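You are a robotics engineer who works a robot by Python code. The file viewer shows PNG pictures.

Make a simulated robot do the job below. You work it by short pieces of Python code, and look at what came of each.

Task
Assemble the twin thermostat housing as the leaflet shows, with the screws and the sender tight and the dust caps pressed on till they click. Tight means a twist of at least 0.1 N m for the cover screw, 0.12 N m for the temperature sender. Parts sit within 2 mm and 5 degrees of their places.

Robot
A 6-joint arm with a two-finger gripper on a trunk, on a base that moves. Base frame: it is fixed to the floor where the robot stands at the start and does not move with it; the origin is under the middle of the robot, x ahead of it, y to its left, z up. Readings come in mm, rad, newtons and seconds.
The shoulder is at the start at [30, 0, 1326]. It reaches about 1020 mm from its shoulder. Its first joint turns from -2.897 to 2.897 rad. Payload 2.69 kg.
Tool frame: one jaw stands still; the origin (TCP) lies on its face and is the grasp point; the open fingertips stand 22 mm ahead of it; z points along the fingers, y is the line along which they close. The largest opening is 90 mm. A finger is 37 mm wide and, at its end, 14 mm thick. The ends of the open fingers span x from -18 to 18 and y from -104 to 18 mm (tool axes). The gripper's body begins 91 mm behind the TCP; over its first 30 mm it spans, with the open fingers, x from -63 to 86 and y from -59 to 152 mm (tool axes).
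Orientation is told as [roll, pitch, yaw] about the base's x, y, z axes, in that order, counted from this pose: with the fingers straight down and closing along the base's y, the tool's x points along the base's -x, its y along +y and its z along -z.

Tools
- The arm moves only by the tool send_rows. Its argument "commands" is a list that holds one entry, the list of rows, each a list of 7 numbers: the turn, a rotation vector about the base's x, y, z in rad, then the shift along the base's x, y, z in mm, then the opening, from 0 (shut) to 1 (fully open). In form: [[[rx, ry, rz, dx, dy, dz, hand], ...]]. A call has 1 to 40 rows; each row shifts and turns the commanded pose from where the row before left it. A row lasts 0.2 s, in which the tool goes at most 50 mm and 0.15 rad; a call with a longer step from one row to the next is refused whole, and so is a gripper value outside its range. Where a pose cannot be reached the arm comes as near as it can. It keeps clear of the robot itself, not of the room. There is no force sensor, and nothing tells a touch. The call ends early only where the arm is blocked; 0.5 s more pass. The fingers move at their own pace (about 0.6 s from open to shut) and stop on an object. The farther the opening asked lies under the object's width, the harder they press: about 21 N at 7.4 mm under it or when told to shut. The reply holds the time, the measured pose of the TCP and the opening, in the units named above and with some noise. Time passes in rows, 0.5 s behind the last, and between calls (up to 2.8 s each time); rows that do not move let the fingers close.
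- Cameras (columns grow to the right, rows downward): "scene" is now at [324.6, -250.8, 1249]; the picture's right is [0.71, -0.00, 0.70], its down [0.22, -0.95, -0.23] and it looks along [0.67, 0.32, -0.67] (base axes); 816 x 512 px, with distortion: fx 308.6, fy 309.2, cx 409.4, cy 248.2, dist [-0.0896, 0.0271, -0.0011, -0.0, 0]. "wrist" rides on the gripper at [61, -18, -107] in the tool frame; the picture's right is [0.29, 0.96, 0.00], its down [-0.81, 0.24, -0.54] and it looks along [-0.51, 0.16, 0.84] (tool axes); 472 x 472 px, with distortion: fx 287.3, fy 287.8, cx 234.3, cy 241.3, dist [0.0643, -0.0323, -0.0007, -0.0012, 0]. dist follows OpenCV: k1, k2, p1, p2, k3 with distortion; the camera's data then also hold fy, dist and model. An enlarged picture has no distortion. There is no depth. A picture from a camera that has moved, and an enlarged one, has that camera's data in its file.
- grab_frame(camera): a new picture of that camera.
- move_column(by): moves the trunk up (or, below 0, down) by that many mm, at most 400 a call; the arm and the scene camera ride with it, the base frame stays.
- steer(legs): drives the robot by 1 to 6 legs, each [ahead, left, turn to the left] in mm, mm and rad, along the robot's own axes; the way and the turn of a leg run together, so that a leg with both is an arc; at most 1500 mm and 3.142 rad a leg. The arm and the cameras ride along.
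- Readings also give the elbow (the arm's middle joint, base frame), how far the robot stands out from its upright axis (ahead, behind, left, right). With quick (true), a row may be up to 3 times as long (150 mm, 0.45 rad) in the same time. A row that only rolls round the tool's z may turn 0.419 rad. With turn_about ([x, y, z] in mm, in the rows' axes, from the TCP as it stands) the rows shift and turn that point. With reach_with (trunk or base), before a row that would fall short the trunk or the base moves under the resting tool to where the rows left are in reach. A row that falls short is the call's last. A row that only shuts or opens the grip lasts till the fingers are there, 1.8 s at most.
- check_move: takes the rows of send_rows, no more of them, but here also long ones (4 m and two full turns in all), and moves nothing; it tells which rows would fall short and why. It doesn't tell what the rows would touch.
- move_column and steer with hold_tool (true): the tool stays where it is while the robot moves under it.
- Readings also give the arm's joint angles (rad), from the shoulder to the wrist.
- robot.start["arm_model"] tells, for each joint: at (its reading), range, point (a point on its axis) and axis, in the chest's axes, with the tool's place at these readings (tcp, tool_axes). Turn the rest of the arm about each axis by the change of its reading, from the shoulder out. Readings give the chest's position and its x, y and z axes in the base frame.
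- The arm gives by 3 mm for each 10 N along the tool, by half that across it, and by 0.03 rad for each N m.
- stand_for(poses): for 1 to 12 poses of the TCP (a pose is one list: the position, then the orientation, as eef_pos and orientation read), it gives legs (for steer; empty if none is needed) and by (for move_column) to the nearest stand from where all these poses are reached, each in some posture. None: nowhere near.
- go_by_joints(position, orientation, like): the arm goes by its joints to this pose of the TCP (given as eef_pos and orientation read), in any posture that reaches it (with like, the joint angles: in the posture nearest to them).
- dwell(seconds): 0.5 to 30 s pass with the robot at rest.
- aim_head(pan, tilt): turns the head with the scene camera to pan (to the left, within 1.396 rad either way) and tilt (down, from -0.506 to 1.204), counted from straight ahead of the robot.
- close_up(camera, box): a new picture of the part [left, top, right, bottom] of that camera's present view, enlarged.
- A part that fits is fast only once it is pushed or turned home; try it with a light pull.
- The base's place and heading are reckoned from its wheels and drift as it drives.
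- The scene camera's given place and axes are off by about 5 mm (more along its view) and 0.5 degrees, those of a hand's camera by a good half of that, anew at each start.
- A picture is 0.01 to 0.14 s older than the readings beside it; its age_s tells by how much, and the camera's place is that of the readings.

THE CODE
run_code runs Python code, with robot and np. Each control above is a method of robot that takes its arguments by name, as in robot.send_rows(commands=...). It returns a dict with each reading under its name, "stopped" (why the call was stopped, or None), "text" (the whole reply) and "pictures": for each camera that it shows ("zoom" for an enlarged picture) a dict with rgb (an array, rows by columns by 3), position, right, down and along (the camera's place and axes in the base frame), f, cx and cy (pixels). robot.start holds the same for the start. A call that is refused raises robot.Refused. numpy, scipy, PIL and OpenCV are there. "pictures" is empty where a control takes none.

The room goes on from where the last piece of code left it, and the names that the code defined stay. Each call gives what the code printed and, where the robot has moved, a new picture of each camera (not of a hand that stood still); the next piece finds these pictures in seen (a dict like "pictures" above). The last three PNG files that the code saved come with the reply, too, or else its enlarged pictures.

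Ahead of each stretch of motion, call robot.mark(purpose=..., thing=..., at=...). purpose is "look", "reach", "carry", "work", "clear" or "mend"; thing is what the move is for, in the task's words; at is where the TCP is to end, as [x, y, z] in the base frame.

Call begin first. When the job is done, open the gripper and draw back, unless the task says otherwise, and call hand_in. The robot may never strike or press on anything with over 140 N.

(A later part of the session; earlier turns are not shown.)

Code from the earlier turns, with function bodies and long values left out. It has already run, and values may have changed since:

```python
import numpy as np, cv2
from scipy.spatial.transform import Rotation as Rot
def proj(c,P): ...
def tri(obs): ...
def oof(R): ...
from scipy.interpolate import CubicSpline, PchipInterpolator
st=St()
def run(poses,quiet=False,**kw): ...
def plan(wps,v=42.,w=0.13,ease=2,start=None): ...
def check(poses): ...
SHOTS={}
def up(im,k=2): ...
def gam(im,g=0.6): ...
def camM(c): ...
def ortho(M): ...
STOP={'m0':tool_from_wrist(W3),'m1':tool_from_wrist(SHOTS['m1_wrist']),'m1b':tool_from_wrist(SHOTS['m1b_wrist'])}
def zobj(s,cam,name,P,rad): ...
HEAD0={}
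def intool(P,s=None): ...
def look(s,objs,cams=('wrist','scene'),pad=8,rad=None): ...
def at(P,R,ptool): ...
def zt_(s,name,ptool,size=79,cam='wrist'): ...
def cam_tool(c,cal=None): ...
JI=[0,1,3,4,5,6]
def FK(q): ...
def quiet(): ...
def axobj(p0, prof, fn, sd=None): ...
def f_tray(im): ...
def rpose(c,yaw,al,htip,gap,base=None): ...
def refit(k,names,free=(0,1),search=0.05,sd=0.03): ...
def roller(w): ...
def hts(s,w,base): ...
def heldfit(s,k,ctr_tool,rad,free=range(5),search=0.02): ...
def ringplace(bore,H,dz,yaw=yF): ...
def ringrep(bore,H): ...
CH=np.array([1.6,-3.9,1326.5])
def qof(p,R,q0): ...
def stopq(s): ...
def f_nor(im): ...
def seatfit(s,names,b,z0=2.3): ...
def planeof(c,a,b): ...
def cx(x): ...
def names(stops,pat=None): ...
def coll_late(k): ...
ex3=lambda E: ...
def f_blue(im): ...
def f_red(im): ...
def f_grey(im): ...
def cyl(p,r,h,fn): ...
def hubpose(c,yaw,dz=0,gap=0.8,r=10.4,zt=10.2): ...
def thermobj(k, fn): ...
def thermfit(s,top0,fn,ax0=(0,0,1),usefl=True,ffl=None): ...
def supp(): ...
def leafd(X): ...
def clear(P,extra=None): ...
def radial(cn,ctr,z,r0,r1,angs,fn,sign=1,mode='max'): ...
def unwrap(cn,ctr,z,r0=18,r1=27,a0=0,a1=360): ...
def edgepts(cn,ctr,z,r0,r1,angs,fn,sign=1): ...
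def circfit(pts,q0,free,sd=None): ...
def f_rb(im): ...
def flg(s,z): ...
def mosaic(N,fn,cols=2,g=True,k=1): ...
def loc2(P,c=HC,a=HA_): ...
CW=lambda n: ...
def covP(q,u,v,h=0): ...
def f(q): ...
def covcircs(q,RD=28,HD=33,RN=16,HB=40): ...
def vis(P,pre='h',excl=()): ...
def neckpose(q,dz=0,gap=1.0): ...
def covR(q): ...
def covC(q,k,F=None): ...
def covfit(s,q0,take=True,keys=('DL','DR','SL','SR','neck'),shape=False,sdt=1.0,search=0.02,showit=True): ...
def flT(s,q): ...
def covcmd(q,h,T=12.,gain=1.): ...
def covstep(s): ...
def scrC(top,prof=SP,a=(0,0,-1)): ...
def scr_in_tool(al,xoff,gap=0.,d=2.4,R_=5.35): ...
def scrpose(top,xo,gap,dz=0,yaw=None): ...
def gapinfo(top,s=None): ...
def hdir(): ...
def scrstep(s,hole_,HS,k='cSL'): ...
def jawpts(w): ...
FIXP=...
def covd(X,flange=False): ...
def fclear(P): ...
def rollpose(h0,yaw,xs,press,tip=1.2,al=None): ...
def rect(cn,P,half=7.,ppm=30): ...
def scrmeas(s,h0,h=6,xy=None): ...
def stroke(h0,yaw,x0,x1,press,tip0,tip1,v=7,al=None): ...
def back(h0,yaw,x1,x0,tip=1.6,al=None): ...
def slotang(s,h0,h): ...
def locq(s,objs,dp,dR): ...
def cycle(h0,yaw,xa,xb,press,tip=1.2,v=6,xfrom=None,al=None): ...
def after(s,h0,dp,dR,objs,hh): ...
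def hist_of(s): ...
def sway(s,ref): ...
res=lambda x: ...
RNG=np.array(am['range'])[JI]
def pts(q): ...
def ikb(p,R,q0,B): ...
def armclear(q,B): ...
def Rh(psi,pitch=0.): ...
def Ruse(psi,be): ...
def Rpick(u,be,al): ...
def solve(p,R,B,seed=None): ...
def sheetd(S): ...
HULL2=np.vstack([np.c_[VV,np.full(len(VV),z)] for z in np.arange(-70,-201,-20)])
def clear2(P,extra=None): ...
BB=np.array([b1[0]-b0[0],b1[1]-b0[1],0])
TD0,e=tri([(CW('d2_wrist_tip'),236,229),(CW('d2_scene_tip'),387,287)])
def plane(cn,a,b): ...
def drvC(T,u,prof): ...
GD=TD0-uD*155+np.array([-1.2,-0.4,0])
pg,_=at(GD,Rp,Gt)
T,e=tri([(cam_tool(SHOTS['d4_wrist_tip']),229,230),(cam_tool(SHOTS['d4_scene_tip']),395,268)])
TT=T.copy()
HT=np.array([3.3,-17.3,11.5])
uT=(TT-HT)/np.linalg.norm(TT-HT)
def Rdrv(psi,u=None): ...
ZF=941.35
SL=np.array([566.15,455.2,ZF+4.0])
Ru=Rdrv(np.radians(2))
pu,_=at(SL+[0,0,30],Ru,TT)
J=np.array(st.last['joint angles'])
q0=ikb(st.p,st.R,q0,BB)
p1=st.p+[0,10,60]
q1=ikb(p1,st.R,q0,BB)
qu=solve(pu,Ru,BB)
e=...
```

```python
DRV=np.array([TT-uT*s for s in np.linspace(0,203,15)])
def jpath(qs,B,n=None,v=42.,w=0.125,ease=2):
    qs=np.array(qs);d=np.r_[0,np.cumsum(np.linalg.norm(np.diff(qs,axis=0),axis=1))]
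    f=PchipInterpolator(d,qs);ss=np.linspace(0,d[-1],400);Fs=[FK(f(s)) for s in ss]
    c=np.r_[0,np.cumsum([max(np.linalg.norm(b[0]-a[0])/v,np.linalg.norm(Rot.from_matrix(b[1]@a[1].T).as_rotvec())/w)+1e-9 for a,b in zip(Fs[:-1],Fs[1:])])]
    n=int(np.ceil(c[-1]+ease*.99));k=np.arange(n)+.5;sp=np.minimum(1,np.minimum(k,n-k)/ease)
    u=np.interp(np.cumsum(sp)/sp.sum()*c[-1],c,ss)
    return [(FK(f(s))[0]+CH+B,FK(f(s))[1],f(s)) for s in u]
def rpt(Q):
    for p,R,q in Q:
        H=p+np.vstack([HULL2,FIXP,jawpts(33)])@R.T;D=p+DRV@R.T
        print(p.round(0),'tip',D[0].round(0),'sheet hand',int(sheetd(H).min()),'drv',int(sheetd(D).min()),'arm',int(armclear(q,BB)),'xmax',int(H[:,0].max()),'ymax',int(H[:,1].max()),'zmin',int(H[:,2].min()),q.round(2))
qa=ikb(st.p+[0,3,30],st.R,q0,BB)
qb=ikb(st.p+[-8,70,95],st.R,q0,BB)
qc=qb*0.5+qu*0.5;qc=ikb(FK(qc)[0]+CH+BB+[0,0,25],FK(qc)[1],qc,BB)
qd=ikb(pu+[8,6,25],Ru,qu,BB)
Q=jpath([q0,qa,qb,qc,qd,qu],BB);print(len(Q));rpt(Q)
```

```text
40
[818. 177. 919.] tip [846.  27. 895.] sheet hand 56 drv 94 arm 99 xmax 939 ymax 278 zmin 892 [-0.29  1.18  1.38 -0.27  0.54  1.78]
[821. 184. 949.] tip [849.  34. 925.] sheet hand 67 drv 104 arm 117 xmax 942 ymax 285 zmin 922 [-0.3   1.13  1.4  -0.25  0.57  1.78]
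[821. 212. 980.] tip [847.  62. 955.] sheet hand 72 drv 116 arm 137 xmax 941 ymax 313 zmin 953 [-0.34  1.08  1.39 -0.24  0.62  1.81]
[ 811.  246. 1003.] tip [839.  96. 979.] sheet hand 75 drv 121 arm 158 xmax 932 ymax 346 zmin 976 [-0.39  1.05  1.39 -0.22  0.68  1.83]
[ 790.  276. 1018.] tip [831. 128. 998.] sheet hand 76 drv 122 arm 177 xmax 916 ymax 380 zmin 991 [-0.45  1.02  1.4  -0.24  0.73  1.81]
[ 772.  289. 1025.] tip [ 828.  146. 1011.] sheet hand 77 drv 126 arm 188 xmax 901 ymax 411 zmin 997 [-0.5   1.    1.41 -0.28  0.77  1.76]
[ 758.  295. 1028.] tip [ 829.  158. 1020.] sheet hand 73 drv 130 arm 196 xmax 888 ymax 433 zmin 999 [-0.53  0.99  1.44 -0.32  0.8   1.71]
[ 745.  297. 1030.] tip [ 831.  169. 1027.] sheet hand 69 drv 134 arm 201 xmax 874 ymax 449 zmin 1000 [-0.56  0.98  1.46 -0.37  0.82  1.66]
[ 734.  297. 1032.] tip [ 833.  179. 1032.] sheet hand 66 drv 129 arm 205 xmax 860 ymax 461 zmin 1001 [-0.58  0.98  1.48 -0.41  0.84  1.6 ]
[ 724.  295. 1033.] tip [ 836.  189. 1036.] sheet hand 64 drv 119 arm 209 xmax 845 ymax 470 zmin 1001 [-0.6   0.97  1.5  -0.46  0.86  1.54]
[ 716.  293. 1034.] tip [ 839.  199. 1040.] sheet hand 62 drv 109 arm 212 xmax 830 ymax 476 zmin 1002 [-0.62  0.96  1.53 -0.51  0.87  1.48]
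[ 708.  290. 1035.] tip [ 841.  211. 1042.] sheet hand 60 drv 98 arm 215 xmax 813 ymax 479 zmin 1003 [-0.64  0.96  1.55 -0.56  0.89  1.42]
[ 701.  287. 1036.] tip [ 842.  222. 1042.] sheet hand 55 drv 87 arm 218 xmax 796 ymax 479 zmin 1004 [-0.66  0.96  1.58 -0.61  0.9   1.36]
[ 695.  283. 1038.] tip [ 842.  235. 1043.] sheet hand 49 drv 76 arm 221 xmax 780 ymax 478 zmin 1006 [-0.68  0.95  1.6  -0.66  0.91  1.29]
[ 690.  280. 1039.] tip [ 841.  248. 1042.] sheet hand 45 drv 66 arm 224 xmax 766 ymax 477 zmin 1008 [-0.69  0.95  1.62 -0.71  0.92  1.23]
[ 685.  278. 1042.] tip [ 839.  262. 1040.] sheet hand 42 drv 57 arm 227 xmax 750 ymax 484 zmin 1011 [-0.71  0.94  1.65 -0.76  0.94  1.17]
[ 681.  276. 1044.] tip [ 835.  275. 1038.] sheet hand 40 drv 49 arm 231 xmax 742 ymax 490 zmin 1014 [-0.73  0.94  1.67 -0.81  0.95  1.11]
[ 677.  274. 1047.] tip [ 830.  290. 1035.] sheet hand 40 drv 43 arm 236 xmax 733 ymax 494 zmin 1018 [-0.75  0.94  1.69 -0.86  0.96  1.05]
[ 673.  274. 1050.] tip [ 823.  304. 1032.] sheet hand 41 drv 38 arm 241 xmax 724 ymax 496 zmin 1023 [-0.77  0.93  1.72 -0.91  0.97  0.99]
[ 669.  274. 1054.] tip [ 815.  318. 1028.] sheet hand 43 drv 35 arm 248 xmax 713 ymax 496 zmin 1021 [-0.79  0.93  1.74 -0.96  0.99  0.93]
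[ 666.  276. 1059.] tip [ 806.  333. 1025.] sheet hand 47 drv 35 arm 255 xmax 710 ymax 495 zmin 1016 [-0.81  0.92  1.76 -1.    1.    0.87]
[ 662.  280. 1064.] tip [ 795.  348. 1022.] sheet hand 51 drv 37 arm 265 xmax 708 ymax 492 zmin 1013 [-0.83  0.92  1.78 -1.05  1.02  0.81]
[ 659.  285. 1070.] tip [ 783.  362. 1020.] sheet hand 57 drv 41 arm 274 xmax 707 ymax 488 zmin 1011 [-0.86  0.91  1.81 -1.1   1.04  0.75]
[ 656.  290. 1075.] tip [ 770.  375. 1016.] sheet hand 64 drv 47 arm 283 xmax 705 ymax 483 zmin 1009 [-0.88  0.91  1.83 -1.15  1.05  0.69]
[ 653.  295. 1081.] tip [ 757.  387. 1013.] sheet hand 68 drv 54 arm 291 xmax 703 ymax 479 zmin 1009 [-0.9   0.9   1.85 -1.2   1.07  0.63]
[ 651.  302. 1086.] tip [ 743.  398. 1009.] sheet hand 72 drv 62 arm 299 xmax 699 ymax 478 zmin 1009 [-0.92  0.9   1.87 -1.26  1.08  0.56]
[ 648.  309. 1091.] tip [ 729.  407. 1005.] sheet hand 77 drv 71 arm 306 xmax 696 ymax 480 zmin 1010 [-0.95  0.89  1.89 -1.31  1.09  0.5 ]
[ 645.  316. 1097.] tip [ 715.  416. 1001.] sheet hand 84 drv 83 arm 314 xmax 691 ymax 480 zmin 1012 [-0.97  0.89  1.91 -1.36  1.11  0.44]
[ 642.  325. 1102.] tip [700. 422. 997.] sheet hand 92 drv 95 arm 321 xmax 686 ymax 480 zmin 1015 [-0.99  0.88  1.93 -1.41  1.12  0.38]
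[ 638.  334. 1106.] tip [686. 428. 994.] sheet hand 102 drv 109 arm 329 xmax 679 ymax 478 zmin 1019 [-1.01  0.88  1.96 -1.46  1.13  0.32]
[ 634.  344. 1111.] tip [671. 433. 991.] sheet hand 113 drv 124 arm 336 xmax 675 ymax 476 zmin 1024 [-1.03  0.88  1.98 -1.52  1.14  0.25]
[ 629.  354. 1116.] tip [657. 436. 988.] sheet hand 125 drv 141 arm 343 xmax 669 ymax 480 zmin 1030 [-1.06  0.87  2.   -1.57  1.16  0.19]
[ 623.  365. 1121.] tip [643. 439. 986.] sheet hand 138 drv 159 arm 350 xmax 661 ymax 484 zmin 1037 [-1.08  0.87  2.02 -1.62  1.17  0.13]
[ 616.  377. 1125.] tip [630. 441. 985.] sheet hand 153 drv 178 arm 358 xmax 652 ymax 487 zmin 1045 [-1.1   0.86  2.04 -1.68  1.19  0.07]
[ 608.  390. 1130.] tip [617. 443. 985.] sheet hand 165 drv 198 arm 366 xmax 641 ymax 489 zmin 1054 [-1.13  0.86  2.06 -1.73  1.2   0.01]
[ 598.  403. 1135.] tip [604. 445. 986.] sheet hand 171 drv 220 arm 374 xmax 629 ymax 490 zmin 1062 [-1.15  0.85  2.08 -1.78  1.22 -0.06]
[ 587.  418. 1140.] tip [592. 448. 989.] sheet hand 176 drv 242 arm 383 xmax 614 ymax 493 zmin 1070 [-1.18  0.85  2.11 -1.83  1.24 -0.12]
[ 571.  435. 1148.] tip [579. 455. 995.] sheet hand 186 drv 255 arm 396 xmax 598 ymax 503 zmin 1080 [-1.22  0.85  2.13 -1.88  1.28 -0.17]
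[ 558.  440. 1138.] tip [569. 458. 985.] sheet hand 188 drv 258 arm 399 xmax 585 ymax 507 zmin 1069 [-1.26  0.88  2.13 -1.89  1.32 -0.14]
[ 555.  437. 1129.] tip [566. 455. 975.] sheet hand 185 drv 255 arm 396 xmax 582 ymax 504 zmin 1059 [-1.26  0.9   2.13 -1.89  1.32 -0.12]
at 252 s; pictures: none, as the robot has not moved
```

```python
robot.mark(purpose='carry',thing='screwdriver',at=[float(x) for x in pu])
P=plan([(st.p+[0,3,32],st.R,0.)],v=18)
run(P)
look('d5',[])
for cam in ('wrist','scene'):
    zt_('d5','tip',TT,79 if cam=='wrist' else 136,cam);zt_('d5','han',HT,240 if cam=='wrist' else 400,cam)
mosaic(['d5_wrist_han','d5_scene_han','d5_wrist_tip','d5_scene_tip'],'a.png',2)
```

```text
t 253.3 cmd [818.84 180.   940.55] [0.058, -0.138, -1.272] meas [817.6, 181.7, 940.3] [0.054, -0.144, -1.27] err [-1.24  1.7  -0.25] w 32.9 chest [166.6, 30.3, 1325.0] J [-0.291, 1.124, 0.0, 1.421, -0.274, 0.555, 1.787]
at 253 s; pictures: scene, wrist, a.png
```

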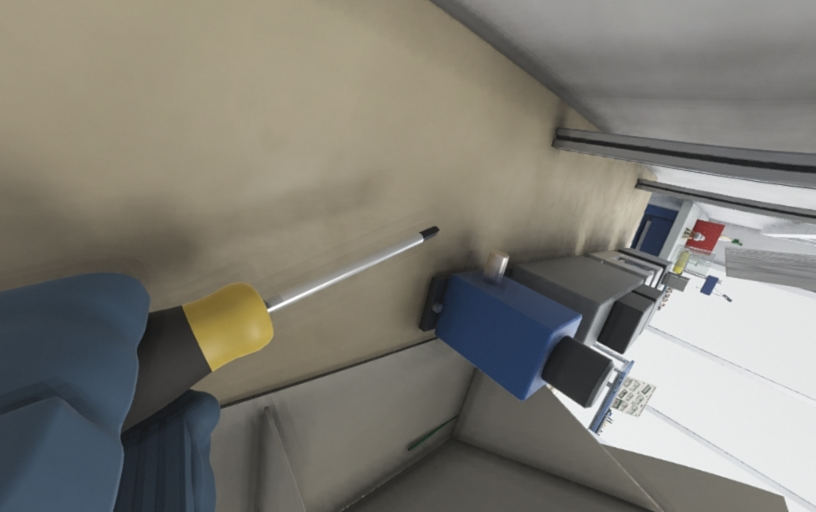

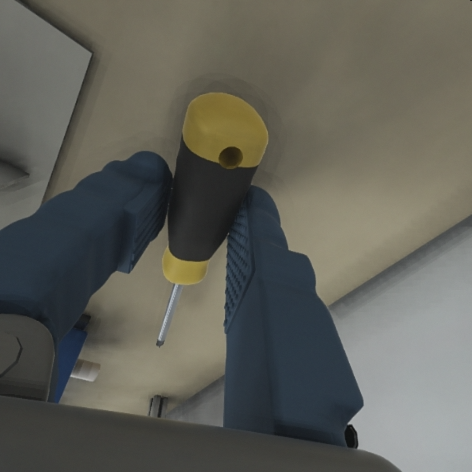

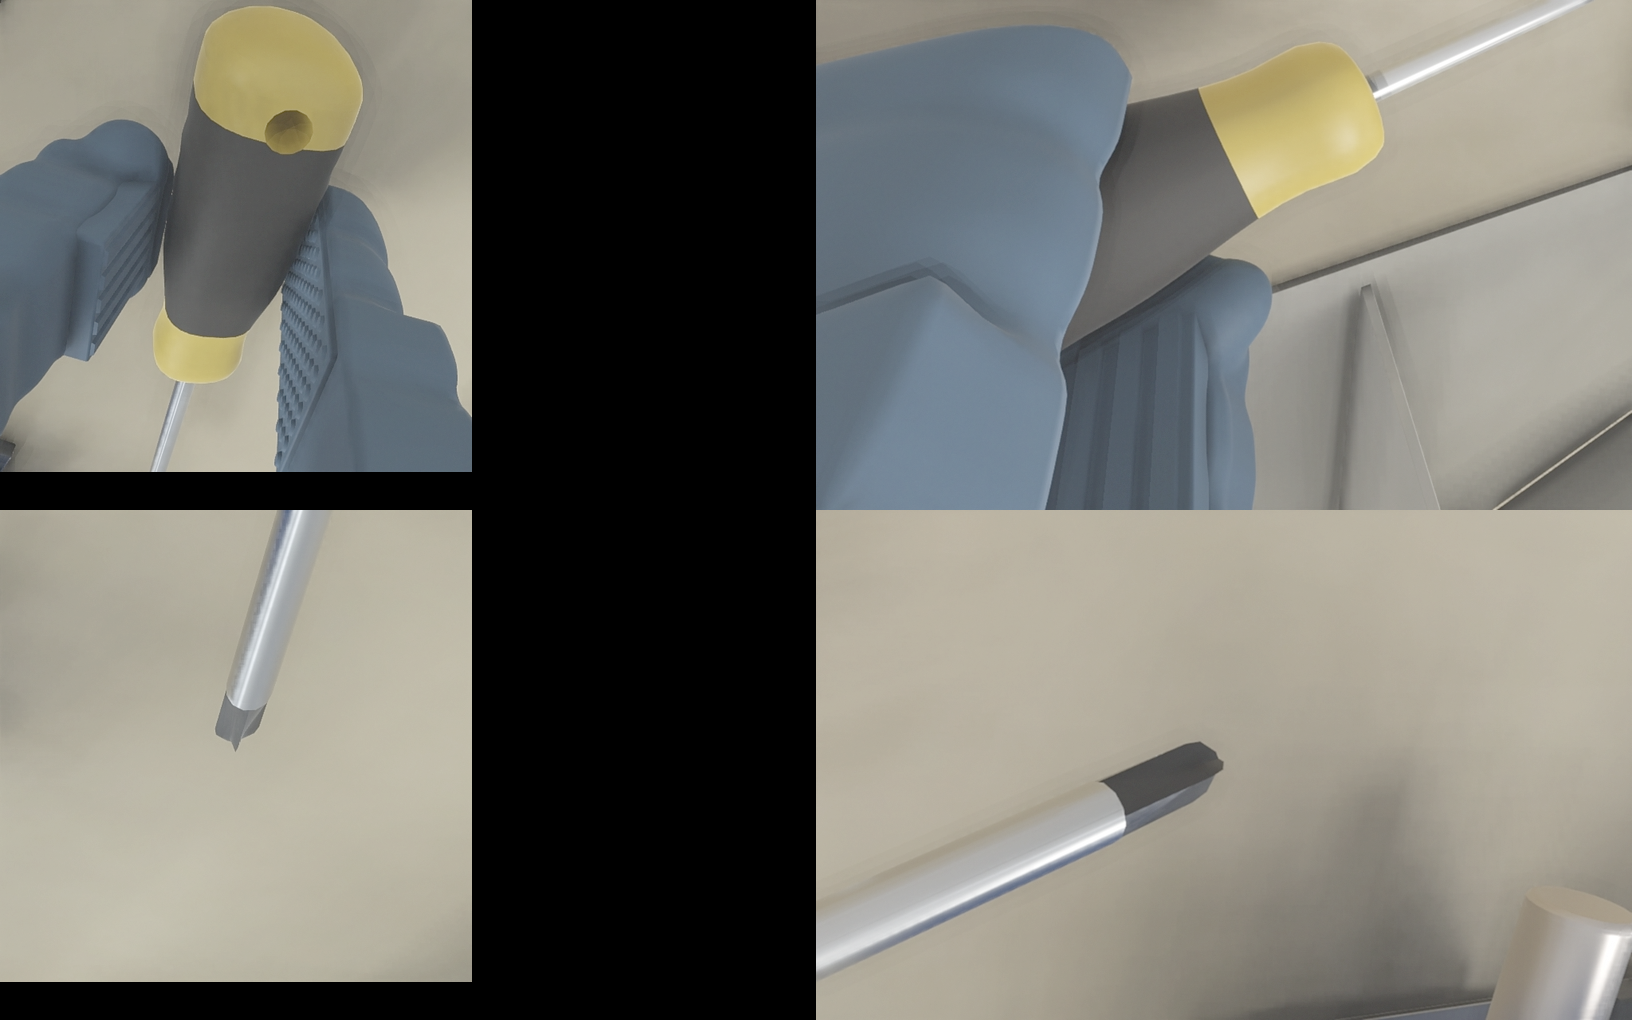

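```python
def crop(n,P,half,k=6,lo=None,hi=None):
    c=cam_tool(SHOTS[n]);u,v=proj(c,P)[0];u0,v0=int(u-half),int(v-half)
    im=c['rgb'][v0:v0+2*half,u0:u0+2*half].astype(np.float32)
    lo=im.min() if lo is None else lo;hi=np.percentile(im,60) if hi is None else hi
    im=np.clip((im-lo)/(hi-lo),0,1)**0.6*255
    im=cv2.resize(im.astype(np.uint8),None,fx=k,fy=k,interpolation=cv2.INTER_CUBIC)
    print(n,'origin',u0,v0,'k',k);return im,(u0,v0,k)
a,oa=crop('d5_wrist_tip',TT-uT*6,45,10)
b,ob=crop('d5_scene_tip',TT-uT*8,90,5)
mosaic([a,b],'a.png',2)
```

```text
d5_wrist_tip origin 196 173 k 10
d5_scene_tip origin 258 191 k 5
at 253 s; pictures: a.png
```

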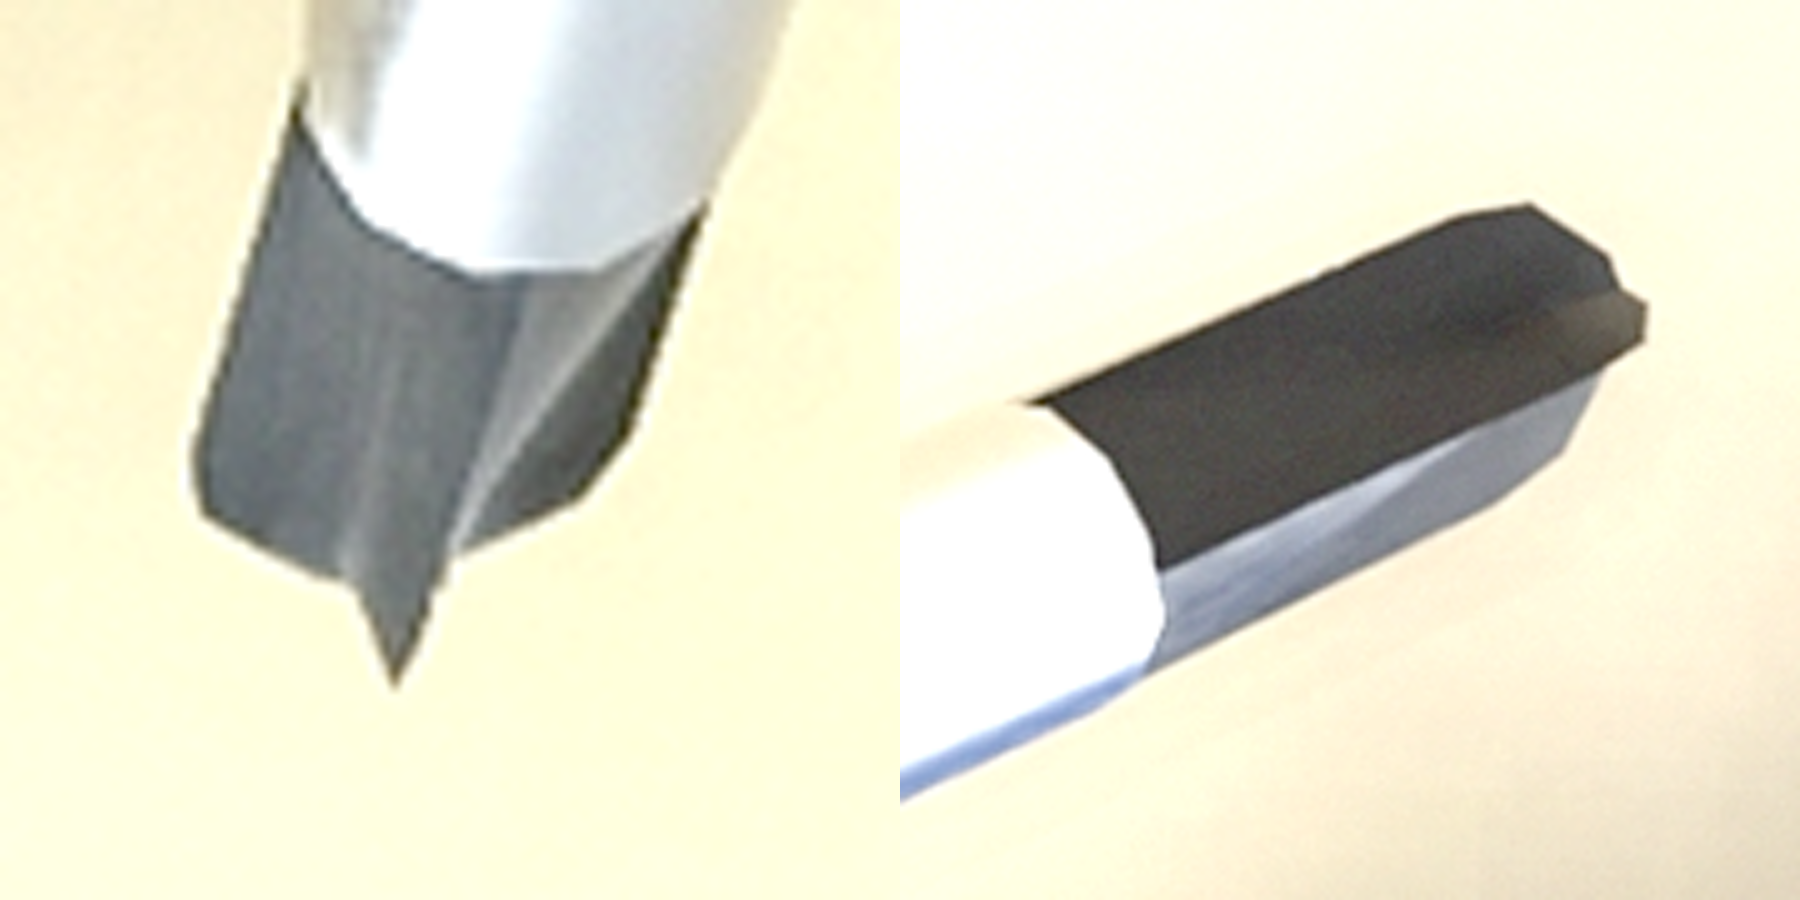

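```python
from scipy.optimize import least_squares
cw=cam_tool(SHOTS['d5_wrist_tip']);cs_=cam_tool(SHOTS['d5_scene_tip'])
def px(o,x,y): return np.array([o[0]+(x+.5)/o[2]-.5,o[1]+(y+.5)/o[2]-.5])
def frameD(u,ph):
    f=np.array([0,0,1.])-u*u[2];f/=np.linalg.norm(f);l=np.cross(-u,f)   # f forward, l left (seen from the handle, ccw)
    return [f*np.cos(ph+k*np.pi/2)+l*np.sin(ph+k*np.pi/2) for k in range(4)]
print(frameD(uT,0))
# blade 0: +z, 1: l, 2: -z, 3: -l
E=frameD(uT,0);ky=1 if E[1][1]>0 else 3;kn=4-ky
cor=[(cw,px(oa,197,445),kn,'A'),(cw,px(oa,203,513),kn,'B'),(cw,px(oa,632,432),ky,'A'),(cw,px(oa,580,502),ky,'B'),
 (cs_,px(ob,565,215),0,'A'),(cs_,px(ob,630,203),0,'B'),(cs_,px(ob,710,255),0,'C'),(cs_,px(ob,600,500),2,'A'),(cs_,px(ob,662,455),2,'B'),
 (cs_,px(ob,745,340),ky,'A'),(cs_,px(ob,748,305),ky,'B'),(cw,px(oa,395,690),2,'A')]
def mod(x,k,L,u=None):
    u=uT if u is None else u
    e=frameD(u,x[3])[k];s,r={'A':(x[4],x[5]),'B':(x[6],x[7]),'C':(0,x[8])}[L];return x[:3]-u*s+e*r
def res(x,cor): return np.concatenate([proj(c,mod(x,k,L))[0]-uv for c,uv,k,L in cor])
for last in ('A','B'):
    cor[-1]=cor[-1][:3]+(last,)
    r=least_squares(res,np.r_[TT,0,3.3,3,1.5,2.7,1.],args=(cor,));print(last,r.x,np.degrees(r.x[3]),r.fun.round(1))
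```

```text
[array([0.21, 0.  , 0.98]), array([ 0.02, -1.  ,  0.  ]), array([-0.21, -0.  , -0.98]), array([-0.02,  1.  , -0.  ])]
A [-147.88  -20.7    45.05   -0.67    3.88    2.37    2.43    2.11    1.11] -38.12065706453419 [ 11.7  -8.   10.9  -8.9 -10.3  19.   -7.7  15.   -4.7   9.5  -6.3   9.5  -0.    0.   14.9  -7.3  11.   -5.2 -14.9  -7.4  -6.8  -3.6 -11.4  -9. ]
B [-147.92  -20.75   45.16   -0.69    3.95    2.46    2.31    1.99    1.07] -39.673818405976434 [ 11.6  -9.5  11.5  -8.6 -10.3  19.   -8.9  14.5  -5.7   8.4  -4.8   9.7  -0.    0.   14.3  -6.1  10.6  -6.5 -14.9  -7.2  -6.7  -3.1 -11.   -6.6]
at 253 s; pictures: none, as the robot has not moved
```

```python
print(cw['position'],cs_['position'])
cor=[(cw,px(oa,197,445),kn,'A'),(cw,px(oa,203,513),kn,'B'),(cw,px(oa,632,432),ky,'A'),(cw,px(oa,580,502),ky,'B'),
 (cs_,px(ob,565,215),ky,'A'),(cs_,px(ob,630,203),ky,'B'),(cs_,px(ob,710,255),ky,'C'),(cs_,px(ob,600,500),kn,'A'),(cs_,px(ob,662,455),kn,'B'),
 (cs_,px(ob,745,340),2,'A'),(cs_,px(ob,748,305),2,'B'),(cw,px(oa,395,690),2,'A')]
for l1,l2,l3 in (('A','B','A'),('A','B','B'),('B','C','B'),('B','C','A')):
    cor[-3]=cor[-3][:3]+(l1,);cor[-2]=cor[-2][:3]+(l2,);cor[-1]=cor[-1][:3]+(l3,)
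    r=least_squares(res,np.r_[TT,0,3.3,3,1.5,2.7,1.],args=(cor,));print(l1,l2,l3,r.x,np.degrees(r.x[3]).round(1),r.fun.round(1))
```

```text
[  65.7   -21.2  -112.14] [-49.9   63.75 -80.9 ]
A B A [-148.02  -20.99   46.05    0.29    3.45    3.11    1.89    2.56    0.77] 16.5 [-1.7  2.   0.4 -0.3  0.7 -0.   0.3 -1.9  1.7 -4.2  0.3 -1.2 -0.   0.   4.4 -0.6  1.8 -2.  -6.   3.9  0.   5.4  2.5 -2.3]
A B B [-148.01  -20.97   46.04    0.3     3.51    3.07    1.88    2.58    0.76] 17.0 [-1.3  2.   0.3 -0.   0.6 -0.3  0.5 -2.   1.2 -3.8  0.2 -1.5 -0.   0.   4.2 -0.9  2.1 -1.9 -6.6  3.7  0.2  5.1  1.1 -1.2]
B C B [-147.8   -20.96   45.8     0.25    3.86    2.93    1.94    2.59    0.9 ] 14.3 [ 0.   0.4  0.2 -0.5 -0.   0.2  0.7 -0.8 -0.3  0.2  0.5 -0.  -0.2  0.1  0.2  0.2  0.5 -0.3  0.4  0.9  0.1 -0.3  0.2 -0.7]
B C A [-147.78  -20.95   45.77    0.24    3.77    3.01    1.94    2.58    0.9 ] 13.7 [-0.7  0.6  0.3 -0.6  0.5  0.8  0.6 -0.5  0.5 -0.7  0.7  0.3 -0.1  0.2  0.7  0.8  0.3 -0.3  0.3  1.3  0.2  0.   1.8 -3.2]
at 253 s; pictures: none, as the robot has not moved
```

```python
cor[-3]=cor[-3][:3]+('B',);cor[-2]=cor[-2][:3]+('C',);cor[-1]=cor[-1][:3]+('B',)
r=least_squares(res,np.r_[TT,0,3.3,3,1.5,2.7,1.],args=(cor,));XD=r.x.copy();TT=XD[:3].copy()
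uT=(TT-HT)/np.linalg.norm(TT-HT)
def tiplines(T,u,ph):
    E=frameD(u,ph);L=[]
    for e in E: L.append(np.array([T-u*s+e*r for s,r in ((16,3),(XD[4],XD[5]),(XD[6],XD[7]),(0,XD[8]),(0,0))]))
    return L
def ovl(c,L,k=1,rgb=None,col=(0,255,0),box=None):
    im=gam(c['rgb']) if rgb is None else rgb
    x0,y0=(0,0) if box is None else box[:2]
    if box is not None: im=im[box[1]:box[3],box[0]:box[2]]
    im=up(im,k).copy()
    for l in L: cv2.polylines(im,[np.round(((proj(c,l)-[x0,y0]+.5)*k-.5)*16).astype(np.int32)],False,col,1,cv2.LINE_AA,4)
    return im
def shaftl(c,T,u,s0=16,s1=100,r=3):
    v=np.cross(u,T-c['position']);v/=np.linalg.norm(v);return [np.array([T-u*s0+v*r*sg,T-u*s1+v*r*sg]) for sg in(-1,1)]
for cam in ('wrist','scene'): zt_('d5','sh',TT-uT*80,79 if cam=='wrist' else 136,cam)
ims=[]
for n in ('d5_wrist_sh','d5_scene_sh','d5_wrist_tip','d5_scene_tip'):
    c=cam_tool(SHOTS[n]);ims.append(ovl(c,shaftl(c,TT,uT)+tiplines(TT,uT,XD[3])))
mosaic(ims,'a.png',2)
```

```text
at 253 s; pictures: a.png
```

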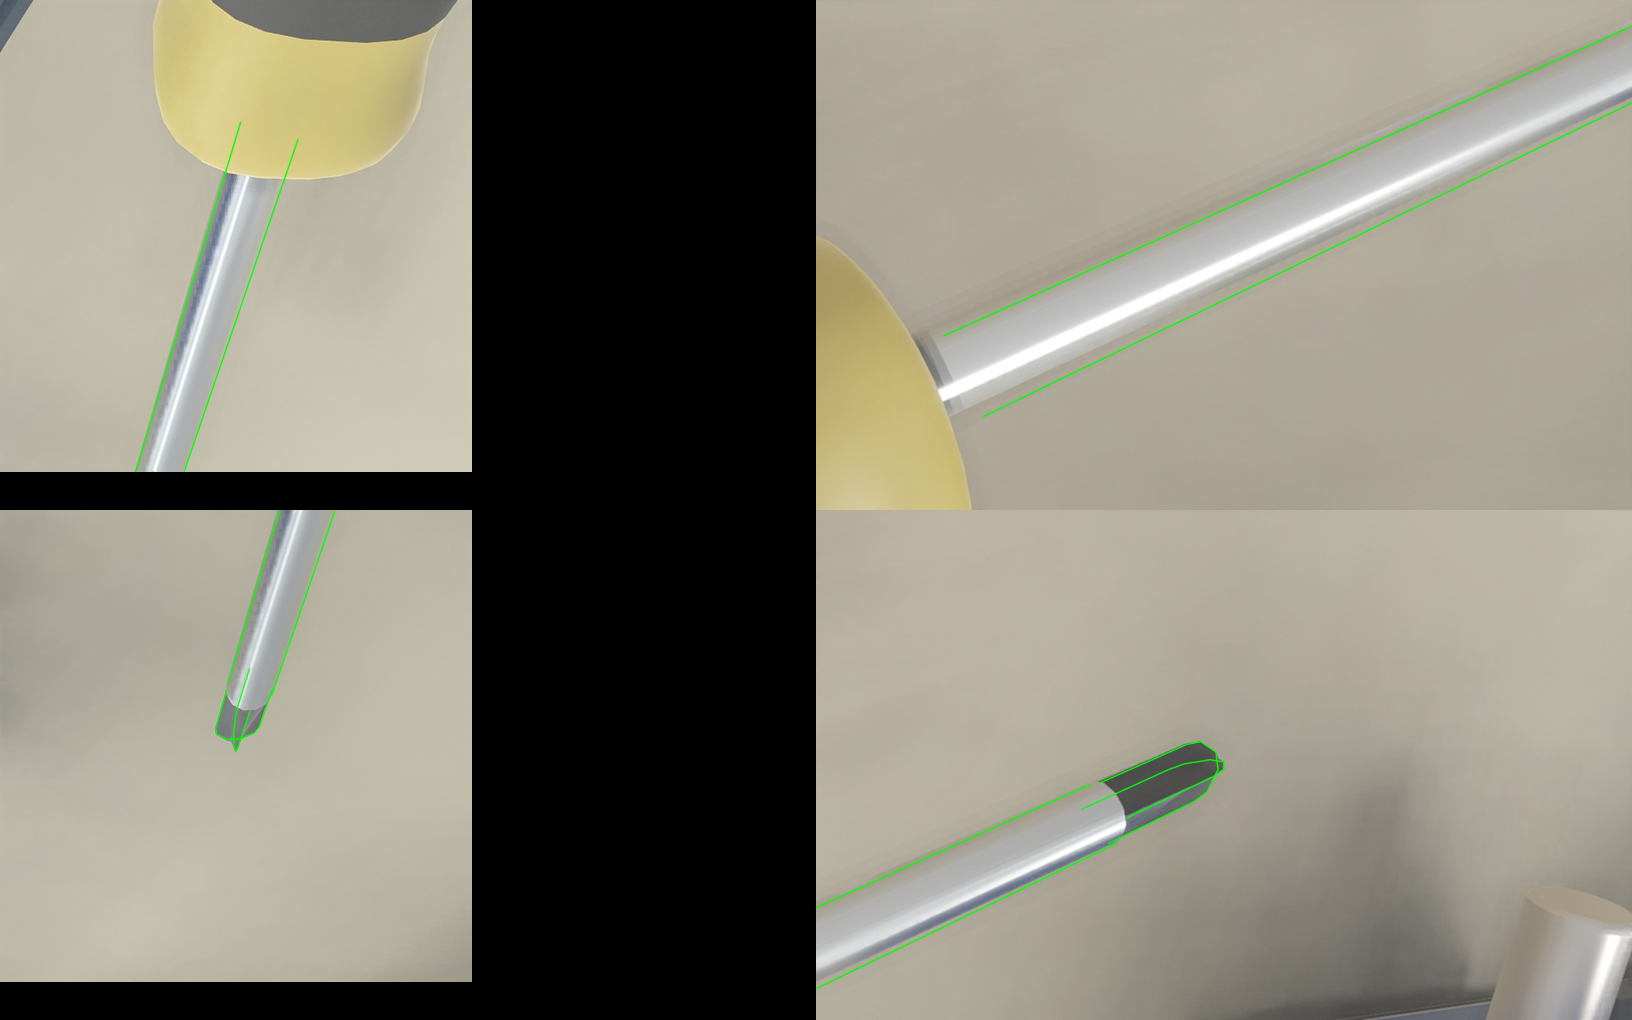

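```python
HT=np.array([3.3,-17.4,12.3]);uT=(TT-HT)/np.linalg.norm(TT-HT);DRV=np.array([TT-uT*s for s in np.linspace(0,203,15)])
PH=np.degrees(XD[3])
st.dp=np.array([0.5,-0.5,-2.0]);st.dR=np.eye(3)
Ru=Rdrv(np.radians(2-PH));pu,_=at(SL+[0,0,25],Ru,TT);pu=pu+st.dp
q0=ikb(st.p,st.R,q0,BB);qu=ikb(pu,Ru,qu,BB);print(qu)
qb=ikb(st.p+[-10,95,70],st.R,q0,BB)
qc=qb*0.5+qu*0.5;qc=ikb(FK(qc)[0]+CH+BB+[0,35,28],FK(qc)[1],qc,BB)
qd=ikb(pu+[10,4,22],Ru,qu,BB)
Q=jpath([q0,ikb(st.p+[0,18,32],st.R,q0,BB),qb,qc,qd,qu],BB,w=0.135);print(len(Q))
NECK=np.array([[576,382.1,z] for z in np.linspace(960,1014,6)])
for p,R,q in Q[::2]:
    H=p+np.vstack([HULL2,FIXP,jawpts(33)])@R.T;D=p+DRV@R.T
    dn=lambda X:int(np.linalg.norm(X[:,None]-NECK[None],axis=2).min()-16)
    print(p.round(0),'tip',D[0].round(0),'sheet',int(sheetd(H).min()),int(sheetd(D).min()),'neck',dn(H),dn(D),'xmax',int(H[:,0].max()),'zmin',int(H[:,2].min()),q.round(2))
P=[(p,R,0.) for p,R,q in Q];print(check(P))
```

```text
[-1.3   0.95  1.95 -1.58  1.34 -0.27]
36
[819. 184. 950.] tip [847.  33. 924.] sheet 65 102 neck 200 248 xmax 940 zmin 923 [-0.3   1.12  1.4  -0.25  0.57  1.77]
[816. 238. 996.] tip [842.  87. 969.] sheet 77 121 neck 178 217 xmax 937 zmin 969 [-0.38  1.06  1.38 -0.22  0.67  1.83]
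[ 782.  307. 1018.] tip [823. 158. 996.] sheet 95 125 neck 134 159 xmax 909 zmin 990 [-0.5   1.04  1.35 -0.23  0.78  1.84]
[ 744.  335. 1024.] tip [ 818.  198. 1013.] sheet 103 143 neck 93 109 xmax 875 zmin 995 [-0.59  1.03  1.37 -0.29  0.86  1.71]
[ 718.  344. 1028.] tip [ 824.  229. 1024.] sheet 107 153 neck 70 79 xmax 844 zmin 997 [-0.65  1.02  1.4  -0.37  0.91  1.57]
[ 700.  347. 1031.] tip [ 830.  260. 1031.] sheet 109 147 neck 57 63 xmax 810 zmin 1000 [-0.7   1.01  1.42 -0.45  0.95  1.41]
[ 686.  347. 1035.] tip [ 833.  293. 1033.] sheet 106 137 neck 53 60 xmax 775 zmin 1004 [-0.75  1.01  1.45 -0.53  0.99  1.26]
[ 675.  346. 1041.] tip [ 830.  328. 1032.] sheet 101 124 neck 46 66 xmax 743 zmin 1010 [-0.79  1.    1.48 -0.62  1.02  1.1 ]
[ 666.  347. 1048.] tip [ 820.  363. 1028.] sheet 101 115 neck 40 76 xmax 725 zmin 1019 [-0.83  1.    1.52 -0.71  1.06  0.94]
[ 656.  351. 1057.] tip [ 801.  397. 1022.] sheet 108 112 neck 40 86 xmax 701 zmin 1024 [-0.88  0.99  1.55 -0.8   1.09  0.78]
[ 645.  358. 1068.] tip [ 775.  428. 1016.] sheet 120 117 neck 45 91 xmax 694 zmin 1017 [-0.93  0.98  1.59 -0.89  1.13  0.64]
[ 638.  363. 1080.] tip [ 747.  448. 1008.] sheet 133 123 neck 49 94 xmax 688 zmin 1012 [-0.98  0.97  1.64 -0.99  1.16  0.49]
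[ 632.  368. 1091.] tip [718. 459. 999.] sheet 136 133 neck 50 93 xmax 681 zmin 1013 [-1.02  0.96  1.69 -1.09  1.19  0.34]
[ 626.  375. 1103.] tip [689. 462. 991.] sheet 142 149 neck 57 87 xmax 672 zmin 1018 [-1.06  0.95  1.74 -1.2   1.22  0.19]
[ 618.  385. 1115.] tip [661. 459. 985.] sheet 155 171 neck 62 76 xmax 660 zmin 1030 [-1.1   0.94  1.8  -1.31  1.25  0.05]
[ 607.  399. 1126.] tip [634. 453. 982.] sheet 174 200 neck 71 64 xmax 648 zmin 1047 [-1.15  0.93  1.86 -1.42  1.27 -0.1 ]
[ 589.  419. 1137.] tip [606. 448. 984.] sheet 203 237 neck 86 53 xmax 625 zmin 1064 [-1.2   0.91  1.91 -1.53  1.31 -0.24]
[ 554.  443. 1133.] tip [570. 457. 978.] sheet 223 257 neck 88 59 xmax 585 zmin 1064 [-1.29  0.93  1.95 -1.58  1.34 -0.29]
every row is in reach
at 253 s; pictures: scene, wrist
```

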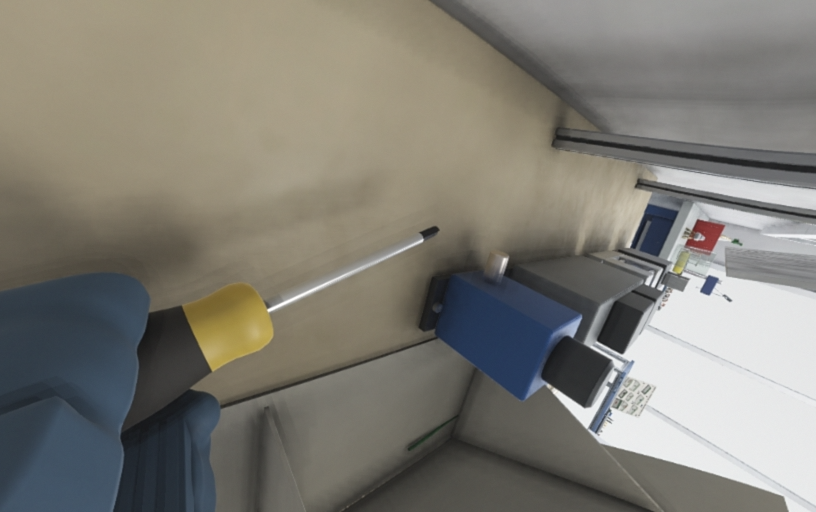

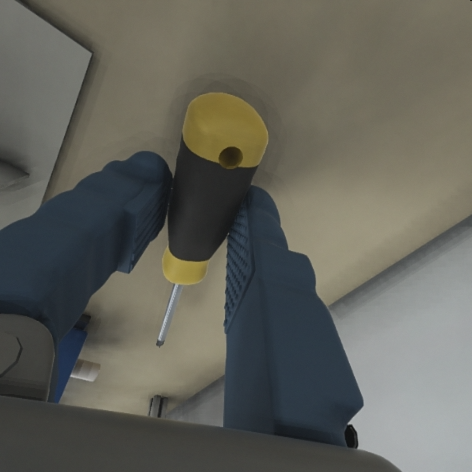

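```python
qb=ikb(st.p+[-10,95,80],st.R,q0,BB)
qc=qb*0.5+qu*0.5;qc=ikb(FK(qc)[0]+CH+BB+[0,40,45],FK(qc)[1],qc,BB)
qd=ikb(pu+[8,6,24],Ru,qu,BB)
Q=jpath([q0,ikb(st.p+[0,18,34],st.R,q0,BB),qb,qc,qd,qu],BB,w=0.135);print(len(Q))
P=[(p,R,0.) for p,R,q in Q];P[-1]=(pu,Ru,0.)
print([(p+R@TT).round(0).tolist() for p,R,g in P[-9:]])
robot.mark(purpose='carry',thing='screwdriver to the left cover screw',at=[float(x) for x in pu])
run(P)
look('h71',[])
for cam in ('wrist','scene'):
    zt_('h71','tip',TT+uT*12,79 if cam=='wrist' else 136,cam)
ims=[]
for n in ('h71_wrist_tip','h71_scene_tip'):
    c=cam_tool(SHOTS[n]);ims.append(ovl(c,shaftl(c,TT,uT)+tiplines(TT,uT,XD[3])))
mosaic(ims,'a.png',2)
```

```text
37
[[670.0, 473.0, 1002.0], [656.0, 472.0, 998.0], [643.0, 469.0, 995.0], [629.0, 466.0, 993.0], [616.0, 463.0, 992.0], [602.0, 460.0, 991.0], [585.0, 458.0, 992.0], [569.0, 457.0, 978.0], [567.0, 455.0, 968.0]]
t 261.1 cmd [ 550.59  440.31 1123.  ] [0.106, 1.351, 3.036] meas [550.5, 439.5, 1123.1] [0.101, 1.344, 3.031] err [-0.09 -0.81  0.1 ] w 32.9 chest [163.1, 33.4, 1326.3] J [-1.293, 0.937, 0.0, 1.976, -1.583, 1.339, -0.255]
at 261 s; pictures: scene, wrist, a.png
```

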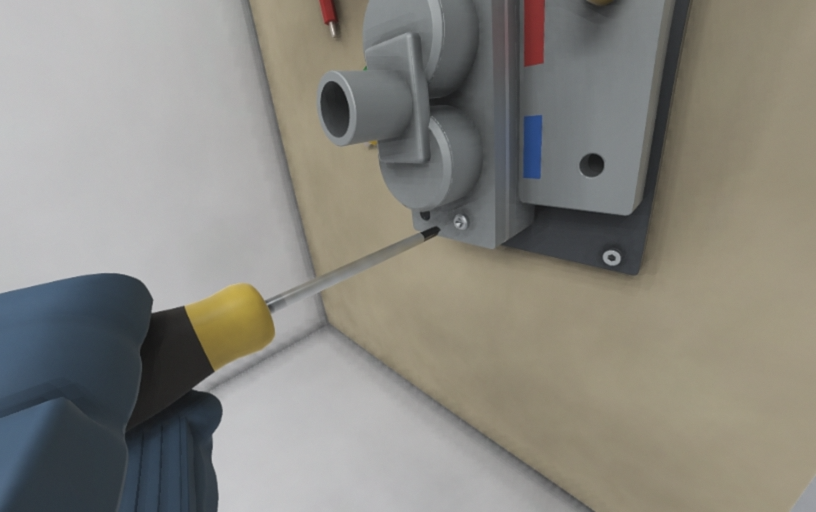

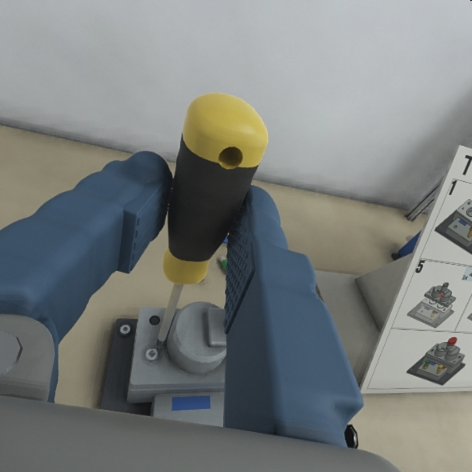

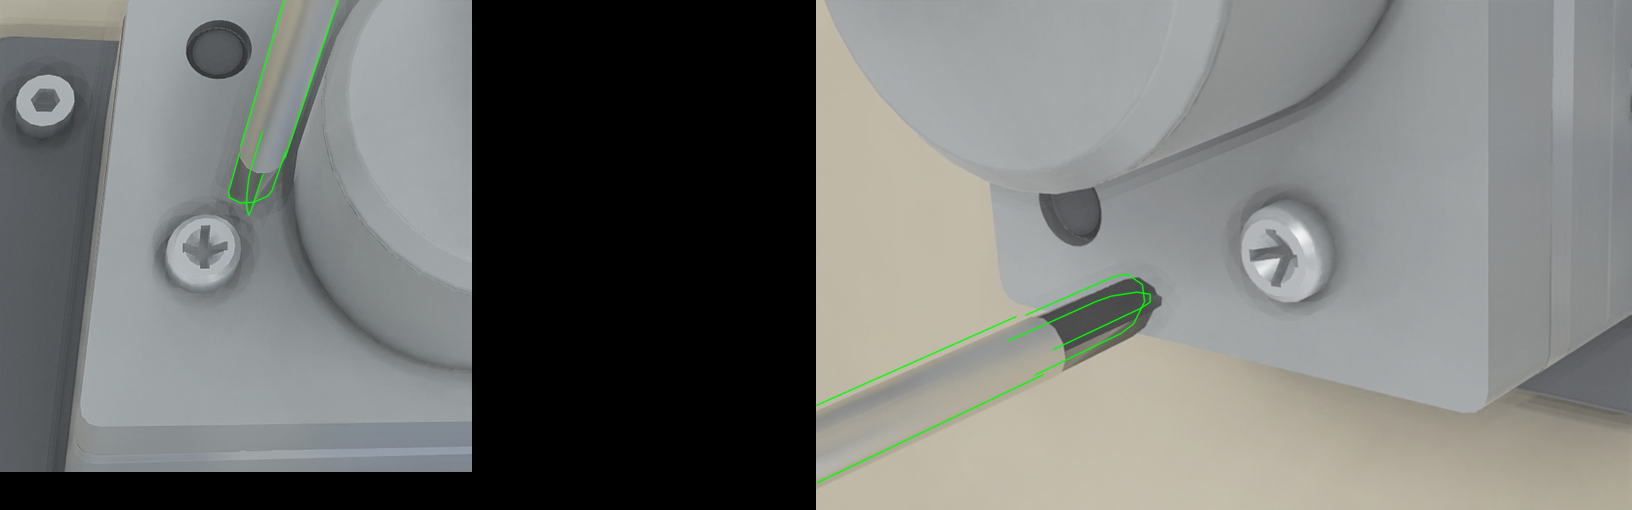

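```python
def cropuv(n,u,v,half,k,g=0.8):
    u0,v0=int(u-half),int(v-half);im=SHOTS[n]['rgb'][max(v0,0):v0+2*half,max(u0,0):u0+2*half].astype(np.float32)
    lo,hi=np.percentile(im,0.3),np.percentile(im,99.8);im=np.clip((im-lo)/(hi-lo),0,1)**g*255
    print(n,'origin',max(u0,0),max(v0,0),'k',k);return cv2.resize(im.astype(np.uint8),None,fx=k,fy=k,interpolation=cv2.INTER_CUBIC),(max(u0,0),max(v0,0),k)
a,oa=cropuv('h71_wrist_tip',222,225,75,6)
b,ob=cropuv('h71_scene_tip',400,270,112,4)
mosaic([a,b],'a.png',2)
for s in ('d4','d5','h71'):
    c=SHOTS[s+'_scene'];p,R=STOP[s];print(s,R.T@(np.array(c['position'])-p),np.degrees(Rot.from_matrix(R.T@ortho(camM(c))@HEAD0['H'][1].T).as_rotvec()).round(2))
```

```text
h71_wrist_tip origin 147 150 k 6
h71_scene_tip origin 288 158 k 4
d4 [-46.87  61.75 -83.88] [0.12 0.05 0.07]
d5 [-48.76  62.95 -83.05] [0.03 0.13 0.09]
h71 [-47.36  58.7  -83.75] [0.03 0.15 0.14]
at 261 s; pictures: a.png
```

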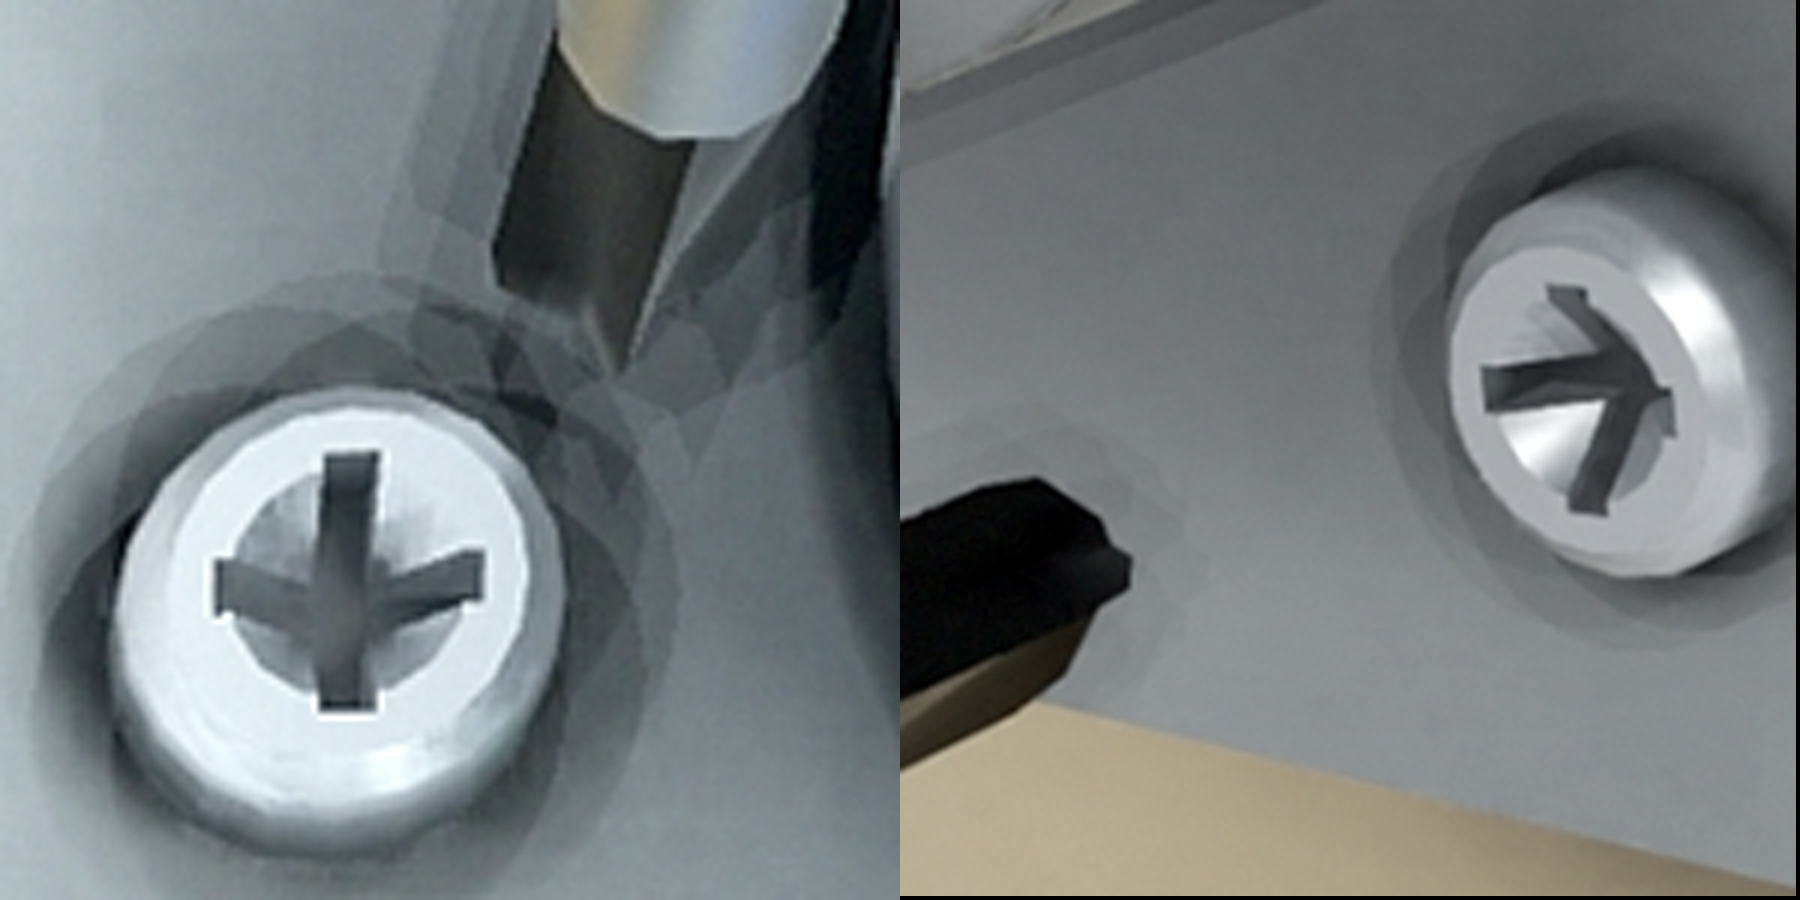

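```python
def tipshift(s,ww,ss):
    out={}
    for cam,L in (('wrist',ww),('scene',ss)):
        c=cam_tool(SHOTS[f'{s}_{cam}_tip'])
        d=np.array([uv-proj(c,mod(XD,k,l))[0] for uv,k,l in L]);out[cam]=d.mean(0);print(cam,'tip shift',d.mean(0).round(1),'sd',d.std(0).round(1))
    return out
def screwfit(s,ww,ss,sh):
    """slot end points -> centre (driver frame f,l,down), slot angle rel. to hand heading"""
    E=frameD(uT,0);f,l=E[0],E[1]
    C_=[(cam_tool(SHOTS[f'{s}_wrist_tip']),ww,sh['wrist']),(cam_tool(SHOTS[f'{s}_scene_tip']),ss,sh['scene'])]
    def rs(x):
        o=[]
        for c,L,d in C_:
            ends=np.array([TT+f*x[0]+l*x[1]+uT*x[2]+x[4]*(f*np.cos(x[3]+k*np.pi/2)+l*np.sin(x[3]+k*np.pi/2)) for k in range(4)]);pr=proj(c,ends)+d
            for uv in L: o.append(pr[np.argmin(np.linalg.norm(pr-uv,axis=1))]-uv)
        return np.concatenate(o)
    P0,e=tri([(c,*(np.mean(L,0)-d)) for c,L,d in C_]);d0=P0-TT
    r=min((least_squares(rs,[d0@f,d0@l,d0@uT,a,3.35]) for a in (0,.4,.8,1.2)),key=lambda r:r.cost)
    x=r.x;print('screw top from tip: fwd %.2f left %.2f down %.2f slot %.1f (blade %.1f) r %.2f rms %.2f'%(x[0],x[1],x[2],np.degrees(x[3])%90,PH,x[4],np.sqrt(np.mean(r.fun**2))));return x
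sh=tipshift('h71',[(px(oa,492,245),kn,'A'),(px(oa,497,287),kn,'B'),(px(oa,622,372),2,'B')],
 [(px(ob,135,477),ky,'B'),(px(ob,203,520),ky,'C'),(px(ob,230,590),2,'B'),(px(ob,231,556),2,'C'),(px(ob,165,675),kn,'B'),(px(ob,115,712),kn,'A')])
xs=screwfit('h71',[px(oa,*p) for p in((352,452),(348,711),(216,588),(483,574))],[px(ob,*p) for p in((666,287),(688,514),(583,390),(773,412))],sh)
def shf(a,b,box):
    A=cv2.cvtColor(SHOTS[a]['rgb'],cv2.COLOR_RGB2HSV)[...,1].astype(np.float32);B=cv2.cvtColor(SHOTS[b]['rgb'],cv2.COLOR_RGB2HSV)[...,1].astype(np.float32)
    return
print(np.degrees(np.arccos(-(st.mR@uT)[2])),st.mR@uT)
```

```text
wrist tip shift [ 1. -1.] sd [0.8 1.4]
scene tip shift [11.7  3.1] sd [0.5 0.3]
screw top from tip: fwd 1.93 left 3.76 down 21.91 slot 14.5 (blade 14.3) r 3.22 rms 0.78
0.42982034753934534 [-0.01  0.   -1.  ]
at 261 s; pictures: none, as the robot has not moved
```

```python
def dmove(x,dz):
    E=frameD(uT,0);return st.R@(E[0]*x[0]+E[1]*x[1]+uT*dz)
def tippics(s,half=(60,90),k=(7,5),ds=1.5):
    look(s,[])
    for cam in ('wrist','scene'): zt_(s,'tip',TT+uT*1,79 if cam=='wrist' else 136,cam)
    uw=proj(cam_tool(SHOTS[s+'_wrist_tip']),TT+uT*ds)[0];us=proj(cam_tool(SHOTS[s+'_scene_tip']),TT+uT*ds)[0]+[10,3]
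    global oa,ob
    a,oa=cropuv(s+'_wrist_tip',*uw,half[0],k[0]);b,ob=cropuv(s+'_scene_tip',*us,half[1],k[1])
    a=np.pad(a,((0,max(0,900-a.shape[0])),(0,max(0,900-a.shape[1])),(0,0)));mosaic([a,b],'a.png',2)
d=dmove(xs,xs[2]-2.5);print(d)
robot.mark(purpose='carry',thing='screwdriver to the left cover screw',at=[float(x) for x in st.p+d])
run(plan([(st.p+d*[1,1,.6],st.R,0.),(st.p+d,st.R,0.)],v=8))
tippics('h72')
```

```text
[  2.69   3.26 -19.41]
t 262.5 cmd [ 553.28  443.57 1103.59] [0.106, 1.351, 3.036] meas [553.9, 444.7, 1104.7] [0.099, 1.343, 3.027] err [0.62 1.13 1.11] w 32.4 chest [163.0, 33.5, 1326.4] J [-1.29, 0.986, 0.0, 1.937, -1.588, 1.337, -0.243]
h72_wrist_tip origin 175 178 k 7
h72_scene_tip origin 328 167 k 5
at 263 s; pictures: scene, wrist, a.png
```

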